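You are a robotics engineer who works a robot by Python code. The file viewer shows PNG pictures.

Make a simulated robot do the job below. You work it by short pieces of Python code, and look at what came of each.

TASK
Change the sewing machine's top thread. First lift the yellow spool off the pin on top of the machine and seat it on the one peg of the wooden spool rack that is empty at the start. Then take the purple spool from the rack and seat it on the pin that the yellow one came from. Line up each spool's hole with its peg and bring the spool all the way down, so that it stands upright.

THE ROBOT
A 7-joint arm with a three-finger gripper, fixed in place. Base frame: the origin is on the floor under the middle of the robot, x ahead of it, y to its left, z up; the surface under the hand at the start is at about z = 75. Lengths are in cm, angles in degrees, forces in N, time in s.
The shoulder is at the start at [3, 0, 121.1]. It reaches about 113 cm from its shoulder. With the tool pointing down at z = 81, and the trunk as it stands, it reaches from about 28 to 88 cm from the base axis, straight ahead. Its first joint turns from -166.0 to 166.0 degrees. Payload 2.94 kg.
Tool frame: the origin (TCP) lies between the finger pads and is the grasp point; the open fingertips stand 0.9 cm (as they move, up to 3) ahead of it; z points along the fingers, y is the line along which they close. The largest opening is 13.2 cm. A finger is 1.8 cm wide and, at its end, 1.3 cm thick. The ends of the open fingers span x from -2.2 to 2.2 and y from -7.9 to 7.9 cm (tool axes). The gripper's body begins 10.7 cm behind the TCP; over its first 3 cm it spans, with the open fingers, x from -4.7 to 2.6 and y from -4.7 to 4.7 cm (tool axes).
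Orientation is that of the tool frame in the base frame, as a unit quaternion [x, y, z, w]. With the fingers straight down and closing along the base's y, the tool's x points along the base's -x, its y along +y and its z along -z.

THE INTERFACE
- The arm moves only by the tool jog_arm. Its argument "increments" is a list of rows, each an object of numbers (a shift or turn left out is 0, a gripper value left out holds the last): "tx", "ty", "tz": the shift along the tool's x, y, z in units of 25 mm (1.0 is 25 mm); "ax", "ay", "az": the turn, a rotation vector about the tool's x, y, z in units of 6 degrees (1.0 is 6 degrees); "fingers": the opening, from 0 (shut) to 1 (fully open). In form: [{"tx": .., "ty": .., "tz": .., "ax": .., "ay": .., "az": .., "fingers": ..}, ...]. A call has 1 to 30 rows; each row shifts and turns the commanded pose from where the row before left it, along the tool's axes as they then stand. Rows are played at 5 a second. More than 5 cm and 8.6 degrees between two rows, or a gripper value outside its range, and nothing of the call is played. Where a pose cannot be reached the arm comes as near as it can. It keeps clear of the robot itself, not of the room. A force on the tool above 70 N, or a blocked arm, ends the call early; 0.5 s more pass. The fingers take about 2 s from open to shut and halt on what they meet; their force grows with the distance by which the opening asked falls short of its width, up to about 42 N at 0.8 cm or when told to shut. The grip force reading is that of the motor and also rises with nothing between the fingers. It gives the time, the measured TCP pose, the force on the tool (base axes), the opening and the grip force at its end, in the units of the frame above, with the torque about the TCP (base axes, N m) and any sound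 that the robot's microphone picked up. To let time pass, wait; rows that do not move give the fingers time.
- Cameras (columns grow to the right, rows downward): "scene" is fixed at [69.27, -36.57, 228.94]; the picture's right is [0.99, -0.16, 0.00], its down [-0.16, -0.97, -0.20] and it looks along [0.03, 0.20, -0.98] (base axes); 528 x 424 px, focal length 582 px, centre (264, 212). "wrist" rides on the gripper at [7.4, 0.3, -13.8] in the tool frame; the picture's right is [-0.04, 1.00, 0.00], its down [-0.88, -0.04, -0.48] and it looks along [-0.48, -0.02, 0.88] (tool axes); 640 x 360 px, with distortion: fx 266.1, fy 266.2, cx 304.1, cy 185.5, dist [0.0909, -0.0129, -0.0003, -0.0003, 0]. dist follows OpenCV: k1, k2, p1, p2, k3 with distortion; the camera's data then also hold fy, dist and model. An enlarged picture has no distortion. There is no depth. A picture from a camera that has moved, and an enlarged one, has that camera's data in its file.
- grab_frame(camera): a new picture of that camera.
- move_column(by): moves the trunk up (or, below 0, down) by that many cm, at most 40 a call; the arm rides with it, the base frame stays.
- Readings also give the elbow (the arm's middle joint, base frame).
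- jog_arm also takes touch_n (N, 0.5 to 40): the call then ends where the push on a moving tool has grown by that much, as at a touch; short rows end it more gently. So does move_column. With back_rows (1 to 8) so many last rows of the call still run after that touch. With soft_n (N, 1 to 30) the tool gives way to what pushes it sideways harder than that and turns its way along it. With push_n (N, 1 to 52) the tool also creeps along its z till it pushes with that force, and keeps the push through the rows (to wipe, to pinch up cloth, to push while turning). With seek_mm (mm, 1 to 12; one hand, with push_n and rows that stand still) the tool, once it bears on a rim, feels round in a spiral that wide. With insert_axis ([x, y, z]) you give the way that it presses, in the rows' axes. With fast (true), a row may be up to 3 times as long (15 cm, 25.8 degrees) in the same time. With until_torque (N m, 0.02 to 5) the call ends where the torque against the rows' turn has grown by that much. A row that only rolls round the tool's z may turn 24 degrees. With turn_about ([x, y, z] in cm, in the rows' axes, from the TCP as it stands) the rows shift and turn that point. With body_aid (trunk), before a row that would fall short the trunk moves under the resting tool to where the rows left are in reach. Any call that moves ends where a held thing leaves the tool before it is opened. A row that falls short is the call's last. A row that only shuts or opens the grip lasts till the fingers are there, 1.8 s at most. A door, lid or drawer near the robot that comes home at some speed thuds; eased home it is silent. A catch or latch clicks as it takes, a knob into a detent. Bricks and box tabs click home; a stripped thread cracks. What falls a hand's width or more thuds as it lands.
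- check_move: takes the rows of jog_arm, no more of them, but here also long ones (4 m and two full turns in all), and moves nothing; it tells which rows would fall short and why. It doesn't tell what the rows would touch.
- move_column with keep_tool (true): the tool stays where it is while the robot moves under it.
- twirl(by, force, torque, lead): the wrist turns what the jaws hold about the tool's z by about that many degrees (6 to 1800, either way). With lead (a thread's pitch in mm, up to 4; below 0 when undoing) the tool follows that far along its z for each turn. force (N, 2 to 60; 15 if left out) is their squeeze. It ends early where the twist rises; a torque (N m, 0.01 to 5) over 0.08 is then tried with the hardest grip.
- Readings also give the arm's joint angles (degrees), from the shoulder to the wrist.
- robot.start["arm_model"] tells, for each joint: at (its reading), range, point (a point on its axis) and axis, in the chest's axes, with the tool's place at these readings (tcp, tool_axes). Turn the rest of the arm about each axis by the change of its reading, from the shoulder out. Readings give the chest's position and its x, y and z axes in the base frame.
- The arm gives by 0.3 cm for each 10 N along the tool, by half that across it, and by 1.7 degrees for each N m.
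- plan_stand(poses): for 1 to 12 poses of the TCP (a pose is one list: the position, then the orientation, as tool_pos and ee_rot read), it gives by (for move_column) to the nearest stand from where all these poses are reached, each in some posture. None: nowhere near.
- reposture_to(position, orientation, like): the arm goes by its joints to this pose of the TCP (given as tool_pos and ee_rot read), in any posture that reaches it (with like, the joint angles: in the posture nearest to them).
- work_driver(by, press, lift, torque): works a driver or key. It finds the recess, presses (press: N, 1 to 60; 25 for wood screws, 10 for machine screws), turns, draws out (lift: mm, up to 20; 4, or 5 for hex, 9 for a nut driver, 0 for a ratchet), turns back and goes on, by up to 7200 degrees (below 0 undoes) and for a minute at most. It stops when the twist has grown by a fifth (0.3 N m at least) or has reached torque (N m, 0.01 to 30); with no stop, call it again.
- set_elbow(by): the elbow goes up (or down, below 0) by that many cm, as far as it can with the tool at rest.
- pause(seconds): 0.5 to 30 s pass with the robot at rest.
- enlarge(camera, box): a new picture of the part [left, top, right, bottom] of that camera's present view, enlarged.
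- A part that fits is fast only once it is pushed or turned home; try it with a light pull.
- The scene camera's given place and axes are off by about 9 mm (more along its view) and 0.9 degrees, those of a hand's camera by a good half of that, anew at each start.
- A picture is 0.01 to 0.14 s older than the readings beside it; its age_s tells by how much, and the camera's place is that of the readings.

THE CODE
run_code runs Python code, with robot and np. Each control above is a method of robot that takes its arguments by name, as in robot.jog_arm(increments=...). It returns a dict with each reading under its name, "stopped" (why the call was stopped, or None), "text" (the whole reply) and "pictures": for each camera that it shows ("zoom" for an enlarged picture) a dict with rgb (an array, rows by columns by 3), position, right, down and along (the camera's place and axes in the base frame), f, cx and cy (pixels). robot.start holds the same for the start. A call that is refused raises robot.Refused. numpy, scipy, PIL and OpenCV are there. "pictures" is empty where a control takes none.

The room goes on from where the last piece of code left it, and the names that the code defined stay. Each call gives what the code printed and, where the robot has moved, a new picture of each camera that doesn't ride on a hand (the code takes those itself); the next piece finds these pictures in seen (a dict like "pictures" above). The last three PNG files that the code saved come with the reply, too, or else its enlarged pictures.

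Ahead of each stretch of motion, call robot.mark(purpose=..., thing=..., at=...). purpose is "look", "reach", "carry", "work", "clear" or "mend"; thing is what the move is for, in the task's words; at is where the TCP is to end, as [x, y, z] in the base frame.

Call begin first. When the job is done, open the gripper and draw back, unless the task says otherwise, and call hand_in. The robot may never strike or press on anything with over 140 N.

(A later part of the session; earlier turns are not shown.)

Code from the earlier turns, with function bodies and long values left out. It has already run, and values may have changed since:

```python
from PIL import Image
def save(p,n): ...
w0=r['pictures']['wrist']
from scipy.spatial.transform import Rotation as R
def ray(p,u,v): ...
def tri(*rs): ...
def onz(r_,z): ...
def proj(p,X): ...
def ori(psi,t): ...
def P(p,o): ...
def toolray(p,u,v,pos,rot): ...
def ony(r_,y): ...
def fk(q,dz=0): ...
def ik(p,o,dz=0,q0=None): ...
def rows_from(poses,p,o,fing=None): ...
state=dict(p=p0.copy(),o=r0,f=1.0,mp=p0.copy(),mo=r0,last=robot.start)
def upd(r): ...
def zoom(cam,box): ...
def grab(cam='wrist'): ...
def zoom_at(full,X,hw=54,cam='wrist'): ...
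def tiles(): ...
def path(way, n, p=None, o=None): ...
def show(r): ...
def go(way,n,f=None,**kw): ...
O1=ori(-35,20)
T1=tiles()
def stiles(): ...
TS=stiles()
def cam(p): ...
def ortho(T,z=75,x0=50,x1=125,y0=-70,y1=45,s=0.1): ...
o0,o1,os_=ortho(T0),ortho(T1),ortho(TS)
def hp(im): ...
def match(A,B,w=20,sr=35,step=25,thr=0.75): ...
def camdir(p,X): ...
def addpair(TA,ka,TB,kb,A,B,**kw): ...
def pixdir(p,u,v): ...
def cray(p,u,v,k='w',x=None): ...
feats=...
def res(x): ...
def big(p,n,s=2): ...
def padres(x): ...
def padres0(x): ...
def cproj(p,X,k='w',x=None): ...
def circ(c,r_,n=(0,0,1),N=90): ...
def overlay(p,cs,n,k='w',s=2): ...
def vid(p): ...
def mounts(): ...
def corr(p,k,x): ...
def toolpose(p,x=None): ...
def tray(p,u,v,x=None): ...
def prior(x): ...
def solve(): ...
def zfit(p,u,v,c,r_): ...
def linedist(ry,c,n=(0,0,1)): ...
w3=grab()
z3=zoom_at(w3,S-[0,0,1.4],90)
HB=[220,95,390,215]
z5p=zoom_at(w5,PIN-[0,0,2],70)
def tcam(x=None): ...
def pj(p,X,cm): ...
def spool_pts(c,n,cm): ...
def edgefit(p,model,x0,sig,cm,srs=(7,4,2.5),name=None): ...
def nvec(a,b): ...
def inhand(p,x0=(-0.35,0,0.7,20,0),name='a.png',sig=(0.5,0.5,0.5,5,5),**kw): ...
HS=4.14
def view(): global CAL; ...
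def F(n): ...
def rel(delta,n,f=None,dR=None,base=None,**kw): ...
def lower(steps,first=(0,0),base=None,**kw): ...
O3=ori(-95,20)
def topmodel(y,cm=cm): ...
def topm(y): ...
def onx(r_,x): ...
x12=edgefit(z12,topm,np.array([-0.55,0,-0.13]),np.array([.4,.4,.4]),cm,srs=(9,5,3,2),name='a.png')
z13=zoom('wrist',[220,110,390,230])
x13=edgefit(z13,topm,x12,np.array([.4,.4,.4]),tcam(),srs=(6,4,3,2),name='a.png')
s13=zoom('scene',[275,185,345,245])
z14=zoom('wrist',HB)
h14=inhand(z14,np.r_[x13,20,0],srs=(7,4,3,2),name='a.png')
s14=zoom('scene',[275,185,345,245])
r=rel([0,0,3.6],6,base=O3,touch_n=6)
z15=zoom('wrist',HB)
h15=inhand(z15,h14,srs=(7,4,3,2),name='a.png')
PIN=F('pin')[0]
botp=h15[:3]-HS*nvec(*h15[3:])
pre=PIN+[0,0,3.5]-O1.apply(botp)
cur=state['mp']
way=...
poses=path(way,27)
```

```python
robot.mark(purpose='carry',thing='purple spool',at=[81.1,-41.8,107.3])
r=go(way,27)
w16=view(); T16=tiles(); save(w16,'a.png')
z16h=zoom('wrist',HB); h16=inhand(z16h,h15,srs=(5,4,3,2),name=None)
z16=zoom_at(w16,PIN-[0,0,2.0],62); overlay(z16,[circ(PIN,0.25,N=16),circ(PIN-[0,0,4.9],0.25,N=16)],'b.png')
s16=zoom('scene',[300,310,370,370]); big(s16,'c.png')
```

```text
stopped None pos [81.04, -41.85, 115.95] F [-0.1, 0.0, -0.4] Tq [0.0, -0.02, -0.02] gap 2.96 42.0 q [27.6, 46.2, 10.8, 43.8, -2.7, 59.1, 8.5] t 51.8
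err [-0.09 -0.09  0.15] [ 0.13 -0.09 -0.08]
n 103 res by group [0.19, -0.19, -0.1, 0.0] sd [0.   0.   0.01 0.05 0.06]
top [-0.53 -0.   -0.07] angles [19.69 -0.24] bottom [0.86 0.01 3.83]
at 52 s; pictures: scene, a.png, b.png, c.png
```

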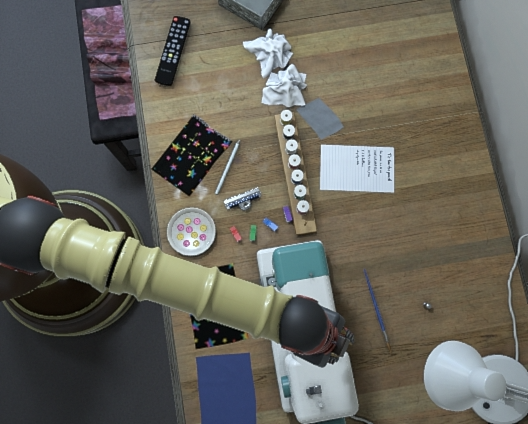

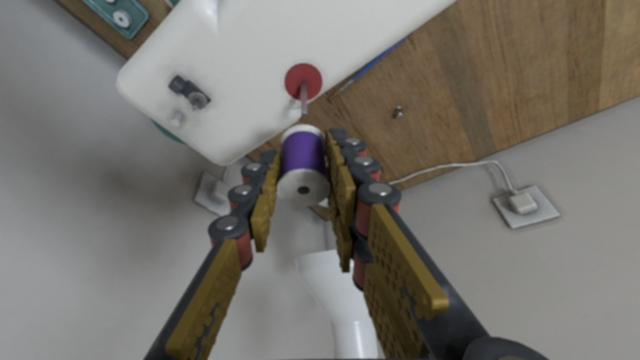

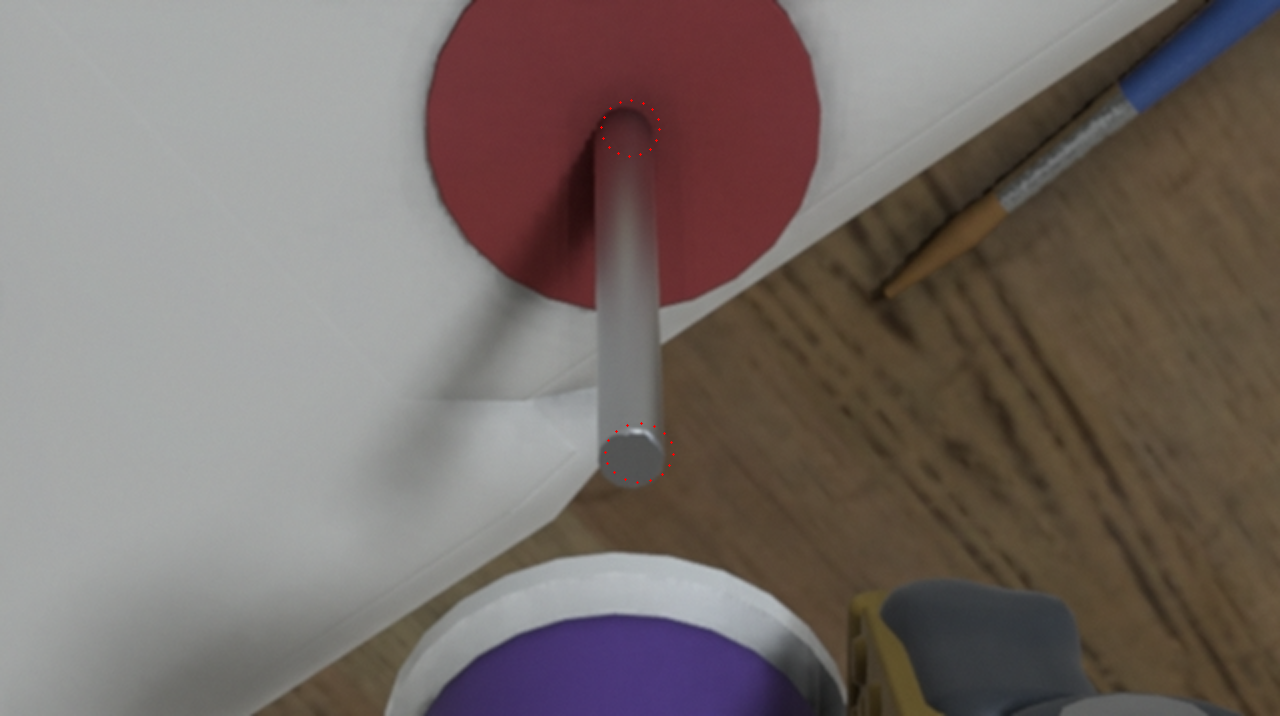

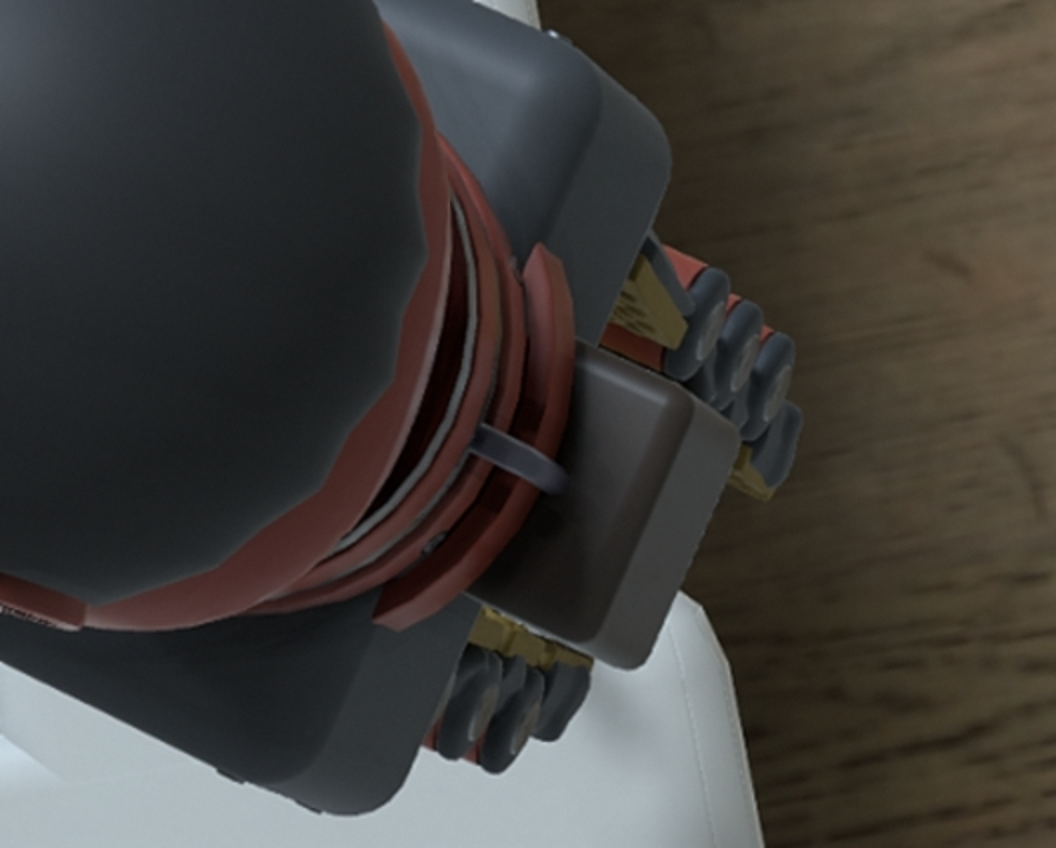

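```python
o16=ortho(T16); addpair(T16,'w',TS,'s',o16,os_,thr=0.6,step=20); addpair(T16,'w',T1,'w',o16,o1,thr=0.7,step=20)
feats['pin'].append((z16,'w',632/2,460/2))
CAL=solve(); PIN=F('pin')[0]; print(F('pin'),F('ytop'))
RF=1.56; HS=4.06
h3=inhand(z3,(-0.35,-0.06,0.76,20,0),name=None); tp3,to3=toolpose(w3); print('yellow by size',tp3+to3.apply(h3[:3]))
HS=4.165
h16=inhand(z16h,h16,srs=(5,4,3,2),name=None); tp,to=toolpose(w16); botp=h16[:3]-HS*nvec(*h16[3:]); B=tp+to.apply(botp)
print('tool',tp,w16['tp'],'bottom',B,'axis',to.apply(nvec(*h16[3:]))*57.3,'pin',PIN)
print('felt dia',[np.linalg.norm(onz(cray(p,a/2,v/2),103.5)-onz(cray(p,b/2,v/2),103.5)) for p,a,b,v in ((z16,428,821,122),(z5p,452,801,135))], zfit(z16,625/2,106/2,PIN,0.25))
```

```text
139 [1.03 0.81]
145 [-0.19 -0.01]
[-0.03  0.29  0.5   0.25  0.39 -0.59 -0.91  0.05  0.54 -0.19  0.09  0.54
 74.99  0.86  1.3   0.11  2.74  0.32 -0.39 -2.32 -1.97] 
sd [0.02 0.06 0.1  0.04 0.06 0.05 0.12 0.11 0.17 0.04 0.04 0.06 0.11] 
 [[-0.01 -0.08  0.05 -0.04 -0.02  0.11]
 [ 0.11  0.05 -0.04 -0.02 -0.09 -0.04]
 [-0.09 -0.09 -0.02  0.04 -0.04 -0.01]
 [ 0.04  0.04  0.03  0.01 -0.02  0.02]
 [ 0.01  0.03  0.01  0.03 -0.05  0.04]
 [-0.02  0.02  0.07  0.   -0.04  0.03]
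 [-0.07 -0.04  0.   -0.01 -0.08 -0.1 ]
 [ 0.03  0.02  0.07 -0.07 -0.03 -0.03]
 [-0.04 -0.02  0.01 -0.06 -0.04 -0.03]
 [-0.07 -0.03  0.05  0.01  0.01  0.01]
 [ 0.01  0.01  0.05 -0.02 -0.01  0.01]
 [ 0.06 -0.05  0.17  0.06  0.01  0.  ]
 [-0.05 -0.02  0.02  0.03  0.06 -0.03]
 [ 0.02  0.06 -0.01 -0.01 -0.02 -0.02]] med 0.15363197032048914
(array([ 81.55, -42.05, 108.41]), array([0.01, 0.01, 0.01, 0.01, 0.  , 0.02])) (array([ 81.58, -42.04, 107.52]), array([0.05, 0.01, 0.02, 0.03, 0.01]))
n 97 res by group [0.08, -0.1, 0.21, 0.04] sd [0.   0.   0.01 0.05 0.05]
top [-0.4  -0.07  0.87] angles [19.41  0.24] bottom [ 0.95 -0.09  4.7 ]
yellow by size [ 81.51 -42.   107.57]
n 103 res by group [0.18, -0.11, -0.1, 0.0] sd [0.   0.   0.01 0.05 0.06]
top [-0.57 -0.    0.01] angles [19.68 -0.23] bottom [0.83 0.01 3.93]
tool [ 81.   -41.84 115.8 ] [ 81.04 -41.85 115.95] bottom [ 81.46 -42.14 111.82] axis [-0.35 -0.07 57.3 ] pin [ 81.55 -42.05 108.41]
felt dia [np.float64(3.365293394634971), np.float64(3.3399185847055652)] [102.55 103.53]
at 52 s; pictures: none, as the robot has not moved
```

```python
r=rel([0.06,0.11,-2.8],4,base=to)
w17=view(); T17=tiles(); z17=zoom('wrist',[220,75,390,205])
z17h=zoom('wrist',HB); h17=inhand(z17h,h16,srs=(5,4,3,2),name=None)
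z17p=zoom_at(w17,PIN-[0,0,3.4],62); overlay(z17p,[circ(PIN,0.25,N=16),circ(PIN-[0,0,4.88],0.25,N=16),circ(PIN-[0,0,4.88],1.68)],'b.png')
```

```text
stopped None pos [81.1, -41.62, 113.27] F [0.3, 0.3, 0.1] Tq [0.0, 0.02, 0.0] gap 2.96 41.8 q [27.4, 46.4, 12.2, 45.0, -3.0, 56.3, 9.0] t 53.7
moved [ 0.06  0.23 -2.68]
n 105 res by group [0.05, -0.09, -0.19, 0.02] sd [0.   0.   0.01 0.05 0.06]
top [-0.57 -0.   -0.  ] angles [19.66 -0.28] bottom [0.83 0.02 3.92]
at 54 s; pictures: scene, b.png
```

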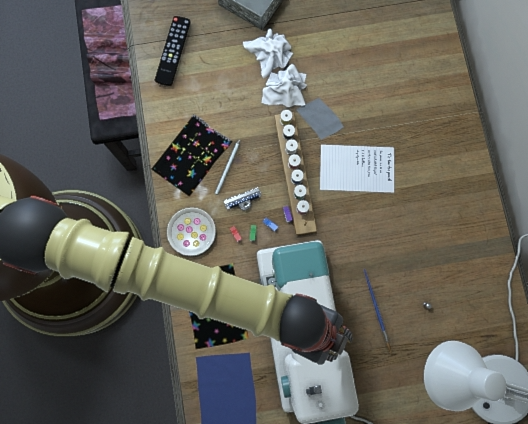

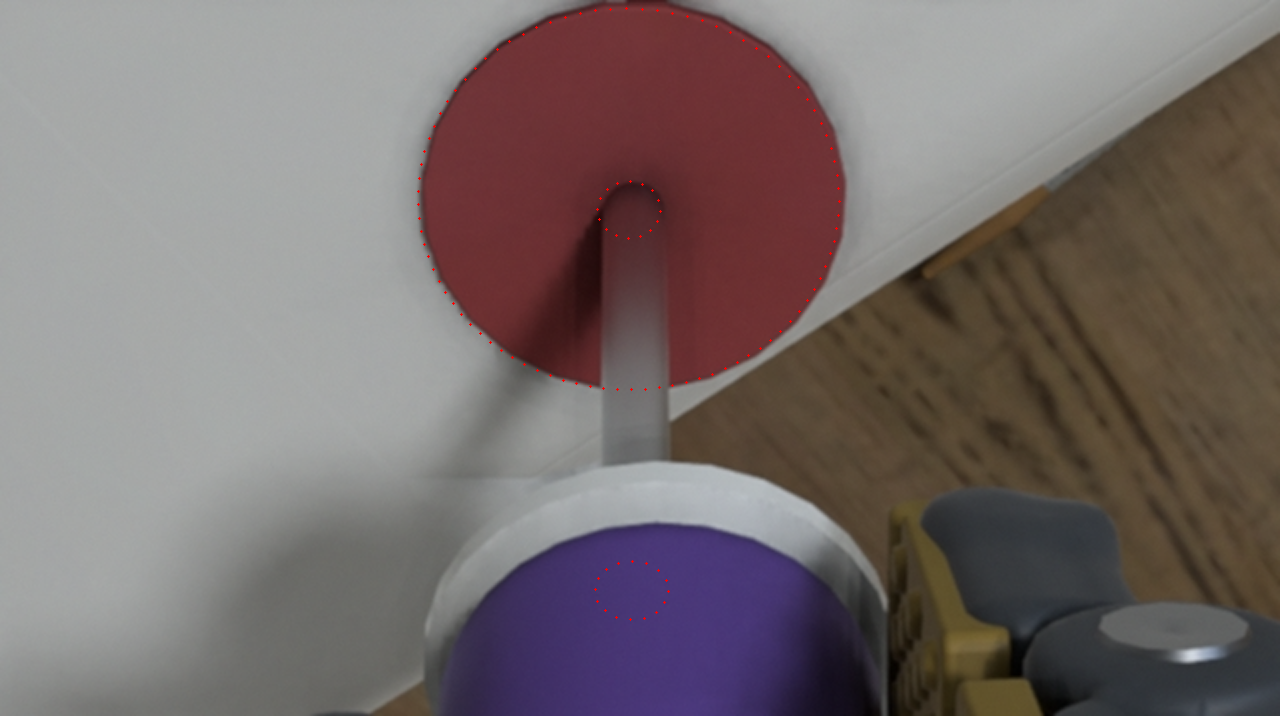

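```python
o17=ortho(T17); addpair(T17,'w',T16,'w',o17,o16,thr=0.8,step=20)
def feltfit(p,x0):
    cm=corr(p,'w',CAL)
    def m(y):
        e=cm[0]-y[:3]; a=np.array([e[0],e[1],0]); a/=np.linalg.norm(a); b=np.cross([0,0,1],a); t=np.radians(np.r_[np.linspace(80,165,25),np.linspace(195,280,25)])
        return np.array([y[0],y[1],103.53])+y[3]*(np.outer(np.cos(t),a)+np.outer(np.sin(t),b)),np.outer(-np.sin(t),a)+np.outer(np.cos(t),b),np.zeros(50)
    y=edgefit(p,m,x0,np.array([.3,.3,.01,.1]),cm,srs=(6,4,3)); return y,cproj(p,[y[0],y[1],103.53])
x0=np.array([PIN[0],PIN[1],103.53,1.68])
ya,ua=feltfit(z16,x0); yb,ub=feltfit(z17p,x0); print(ya,yb)
feats['felt']=[(z16,'w',*ua),(z17p,'w',*ub)]
CAL=solve(); PIN=F('pin')[0]
ya,_=feltfit(z16,x0); yb,_=feltfit(z17p,x0); print(ya,yb)
tp,to=toolpose(w17); h17=inhand(z17h,h17,srs=(5,4,3,2),name=None); botp=h17[:3]-HS*nvec(*h17[3:]); B=tp+to.apply(botp)
print('tool',tp,'bottom',B,'pin',PIN,'offset in heading axes',R.from_euler('z',35,degrees=True).apply(PIN-B),'pin lateral',linedist(cray(z17p,636/2,455/2),PIN),linedist(cray(z17p,636/2,455/2),B))
```

```text
208 [-0.14 -0.11]
n 50 res by group [0.02] sd [0.   0.   0.01 0.  ]
n 50 res by group [-0.02] sd [0.   0.   0.01 0.  ]
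[ 81.53 -42.05 103.53   1.7 ] [ 81.55 -42.01 103.53   1.7 ]
[-0.03  0.29  0.5   0.26  0.39 -0.6  -0.89  0.07  0.56 -0.18  0.08  0.54
 75.    0.86  1.3   0.11  2.74  0.32 -0.4  -2.32 -1.97] 
sd [0.02 0.06 0.1  0.04 0.06 0.05 0.12 0.1  0.16 0.04 0.04 0.06 0.11] 
 [[-0.   -0.09  0.05 -0.03 -0.03  0.11]
 [ 0.12  0.05 -0.04 -0.01 -0.1  -0.04]
 [-0.09 -0.09 -0.02  0.05 -0.05 -0.01]
 [ 0.05  0.04  0.03  0.01 -0.02  0.02]
 [ 0.01  0.03  0.01  0.03 -0.05  0.04]
 [-0.02  0.02  0.07  0.   -0.04  0.03]
 [-0.08 -0.05  0.01 -0.01 -0.09 -0.1 ]
 [ 0.03  0.01  0.08 -0.07 -0.04 -0.03]
 [-0.04 -0.02  0.01 -0.06 -0.04 -0.03]
 [-0.07 -0.03  0.05  0.01  0.    0.01]
 [ 0.01  0.01  0.05 -0.02 -0.01  0.01]
 [ 0.06 -0.05  0.17  0.05 -0.    0.01]
 [-0.05 -0.02  0.02  0.03  0.06 -0.03]
 [ 0.04  0.03 -0.03  0.02 -0.02 -0.  ]
 [-0.03  0.02  0.01 -0.06  0.05 -0.03]] med 0.15547803761015722
n 50 res by group [-0.0] sd [0.   0.   0.01 0.  ]
n 50 res by group [-0.01] sd [0.   0.   0.01 0.  ]
[ 81.54 -42.06 103.53   1.7 ] [ 81.5  -42.02 103.53   1.7 ]
n 105 res by group [0.18, -0.15, -0.19, 0.02] sd [0.   0.   0.01 0.05 0.06]
top [-0.57 -0.    0.  ] angles [19.66 -0.28] bottom [0.83 0.01 3.92]
tool [ 81.05 -41.52 113.27] bottom [ 81.52 -41.83 109.3 ] pin [ 81.56 -42.05 108.41] offset in heading axes [ 0.16 -0.16 -0.89] pin lateral -0.004854101306068711 0.14483025498860522
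at 54 s; pictures: none, as the robot has not moved
```

```python
r=rel([0.02,-0.18,-0.4],3,base=to,touch_n=3)
def check_pin():
    global h17
    w=view(); zh=zoom('wrist',HB); h=inhand(zh,h17,srs=(5,4,3,2),name=None)
    zp=zoom_at(w,PIN-[0,0,3.4],62); y,_=feltfit(zp,x0); tp,to=toolpose(w); B=tp+to.apply(h[:3]-HS*nvec(*h[3:]))
    off=y[:2]+(PIN[:2]-ya[:2])-B[:2]
    print('felt',y,'bottom',B,'offset',off); overlay(zp,[circ(B,0.37,N=20),circ(np.r_[y[:2],PIN[2]],0.25,N=16)],'b.png'); return off,B,to
off,B,to=check_pin()
```

```text
stopped None pos [81.05, -41.74, 112.69] F [-0.4, -0.1, -0.7] Tq [0.0, -0.01, -0.02] gap 2.96 41.9 q [27.5, 46.5, 12.4, 45.0, -2.9, 55.9, 8.8] t 54.7
moved [-0.05 -0.12 -0.58]
n 108 res by group [0.17, -0.11, -0.2, 0.01] sd [0.   0.   0.01 0.05 0.05]
top [-0.58 -0.    0.  ] angles [19.66 -0.26] bottom [0.83 0.01 3.93]
n 50 res by group [0.02] sd [0.   0.   0.01 0.  ]
felt [ 81.64 -42.03 103.53   1.7 ] bottom [ 81.64 -42.04 108.75] offset [0.01 0.03]
at 55 s; pictures: scene, b.png
```

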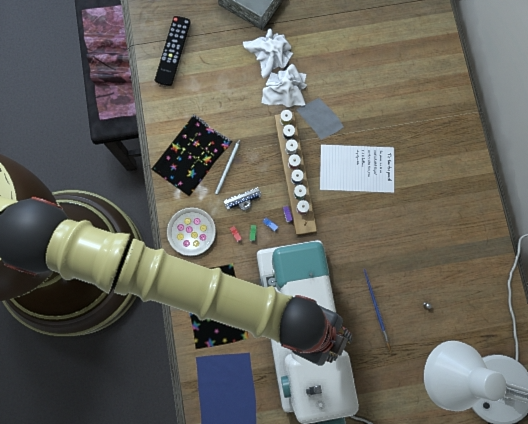

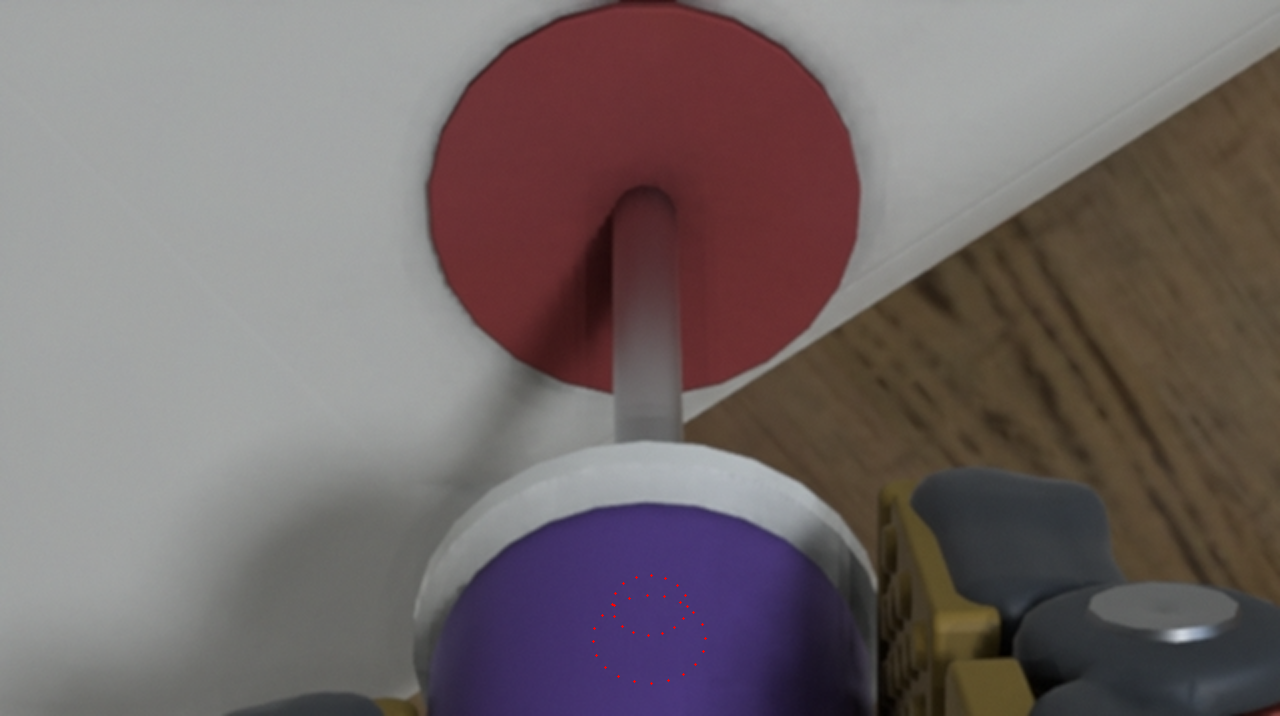

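```python
r=lower([0.15,0.2,0.2,0.2,0.25,0.35]+[0.45]*7+[0.3,0.2]+[0.12]*8,base=to,touch_n=4)
w19=view(); z19=zoom('wrist',[220,95,390,215]); big(z19,'b.png')
h19=inhand(z19,h17,srs=(5,4,3,2),name=None); tp,to=toolpose(w19); print('top',tp+to.apply(h19[:3]),'yellow was',F('ytop')[0])
```

```text
stopped stopped in row 22: the force on the tool changed by as much as was asked; the commanded pose now lies on the row's line, as far along as the tool got pos [81.22, -41.76, 107.43] F [0.8, -0.2, -0.2] Tq [0.04, -0.06, -0.01] gap 2.96 41.9 q [27.5, 47.7, 14.8, 46.5, -3.1, 50.8, 9.2] t 59.6
moved [ 0.17 -0.02 -5.26] of 5.96
n 98 res by group [-0.01, -0.18, 0.63, 0.03] sd [0.01 0.   0.01 0.05 0.07]
top [-0.64 -0.01  0.13] angles [18.83 -0.5 ] bottom [0.7  0.02 4.07]
top [ 81.58 -42.19 107.45] yellow was [ 81.59 -42.04 107.52]
at 60 s; pictures: scene, b.png
```

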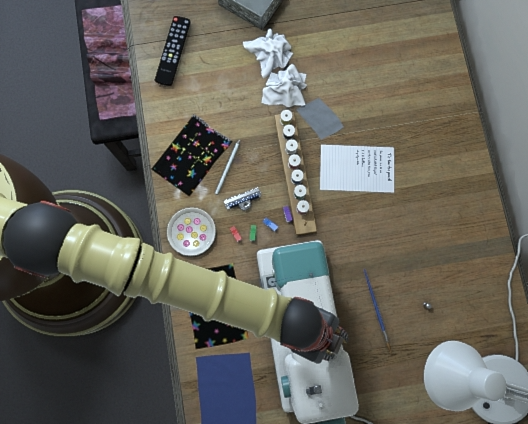

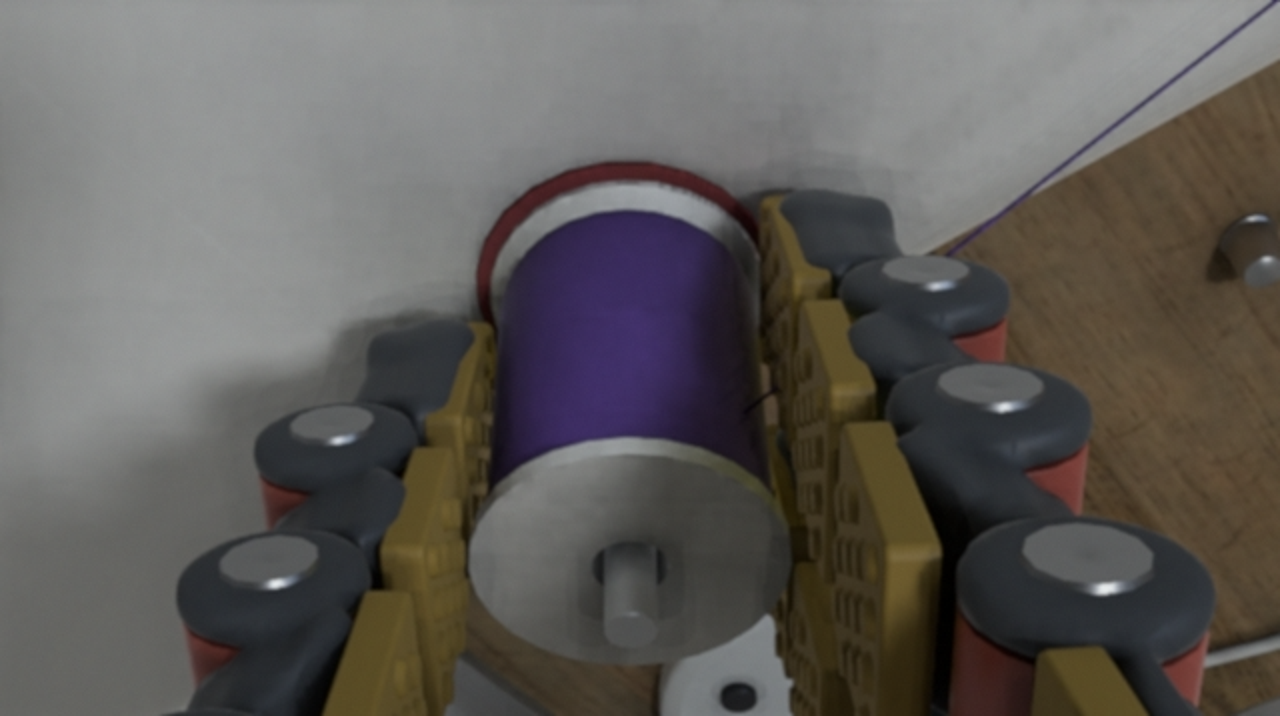

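```python
cur=state['mp']; o=state['mo']; zt=o.apply([0,0,1]); end=cur-8*zt+np.array([-7.5,4.5,7])
robot.mark(purpose='clear',thing='purple spool',at=end.round(1).tolist())
r=robot.jog_arm(increments=[dict(fingers=0.38)]); upd(r); show(r)
if r['finger_gap']>4.4:
    r=go([(cur-7*zt,o),(end,o)],12,f=[0.38,0.4,0.45,0.55,0.7,0.85,1,1,1,1,1,1])
    w20=view(); zf=zoom_at(w20,PIN-[0,0,2.5],55); save(zf,'a.png')
    zr3=zoom('scene',[250,100,350,245]); zy=zoom('scene',[265,100,315,145]); zp=zoom('scene',[305,325,360,365])
    Image.fromarray(np.hstack([zr3['rgb'],zy['rgb'],zp['rgb']])).save('b.png')
    cm=corr(zf,'w',CAL); HS=4.06
    y=edgefit(zf,lambda y:spool_pts(y[:3],R.from_euler('xy',y[3:],degrees=True).apply([0,0,1]),cm),np.r_[F('ytop')[0],0,0],np.array([.3,.3,.3,5,5]),cm); print(y)
```

```text
stopped None pos [81.18, -41.76, 107.4] F [-0.6, 0.3, -0.1] Tq [0.01, -0.01, -0.04] gap 5.02 0.0 q [27.5, 47.7, 14.9, 46.5, -3.1, 50.9, 9.1] t 60.7
stopped None pos [71.34, -35.67, 121.99] F [0.1, -0.3, 0.7] Tq [-0.01, 0.01, -0.03] gap 13.2 0.1 q [26.6, 22.9, 18.6, 65.7, -3.7, 52.7, 10.1] t 63.6
err [-0.15  0.02  0.04] [-0.14 -0.07 -0.01]
n 104 res by group [0.13, -0.08, 0.3, -0.09] sd [0.01 0.01 0.01 0.06 0.06]
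[ 81.59 -42.16 107.58  -0.29  -0.65]
at 64 s; pictures: scene, a.png, b.png
```

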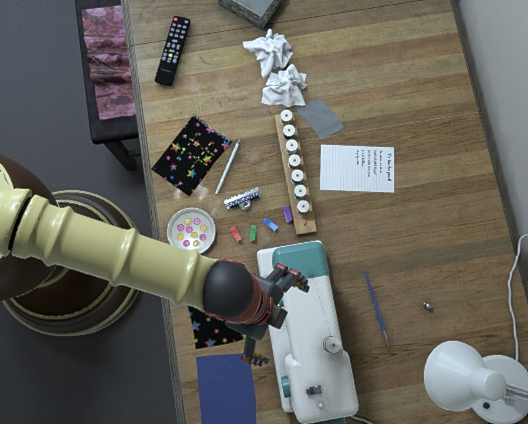

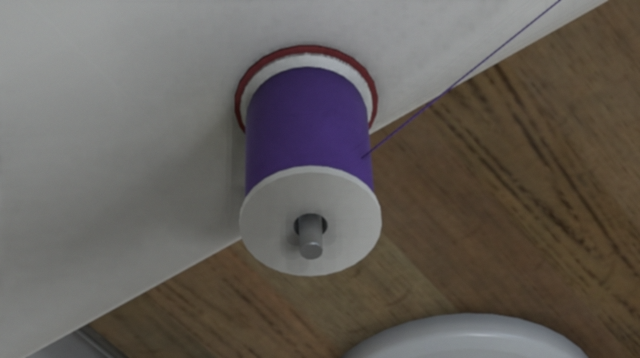

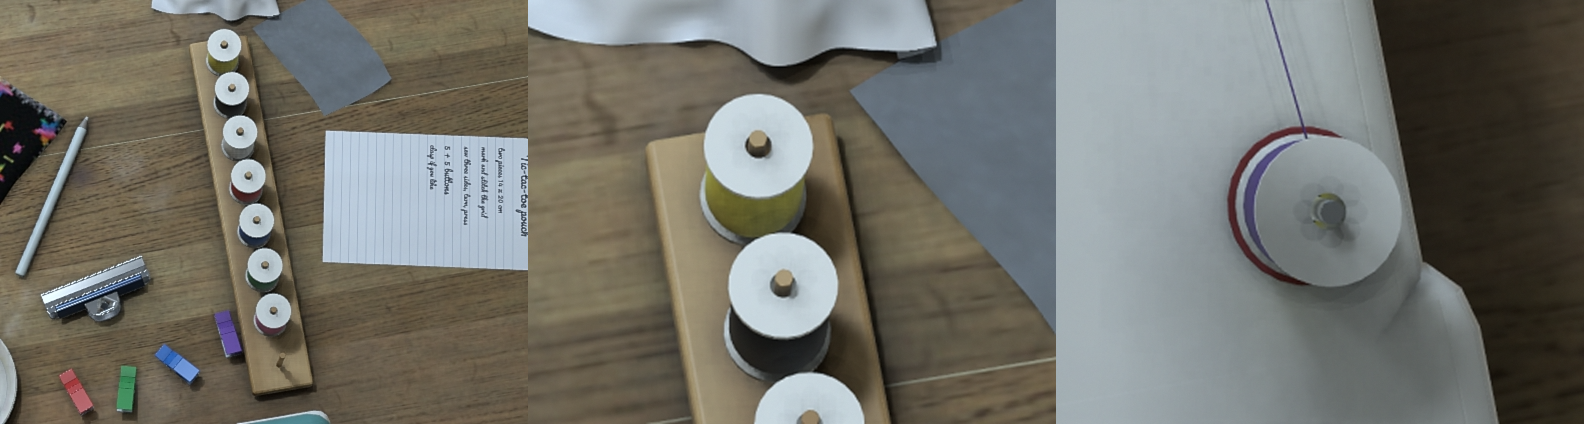

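Request:
hand_in()

```text
Handed in.
```

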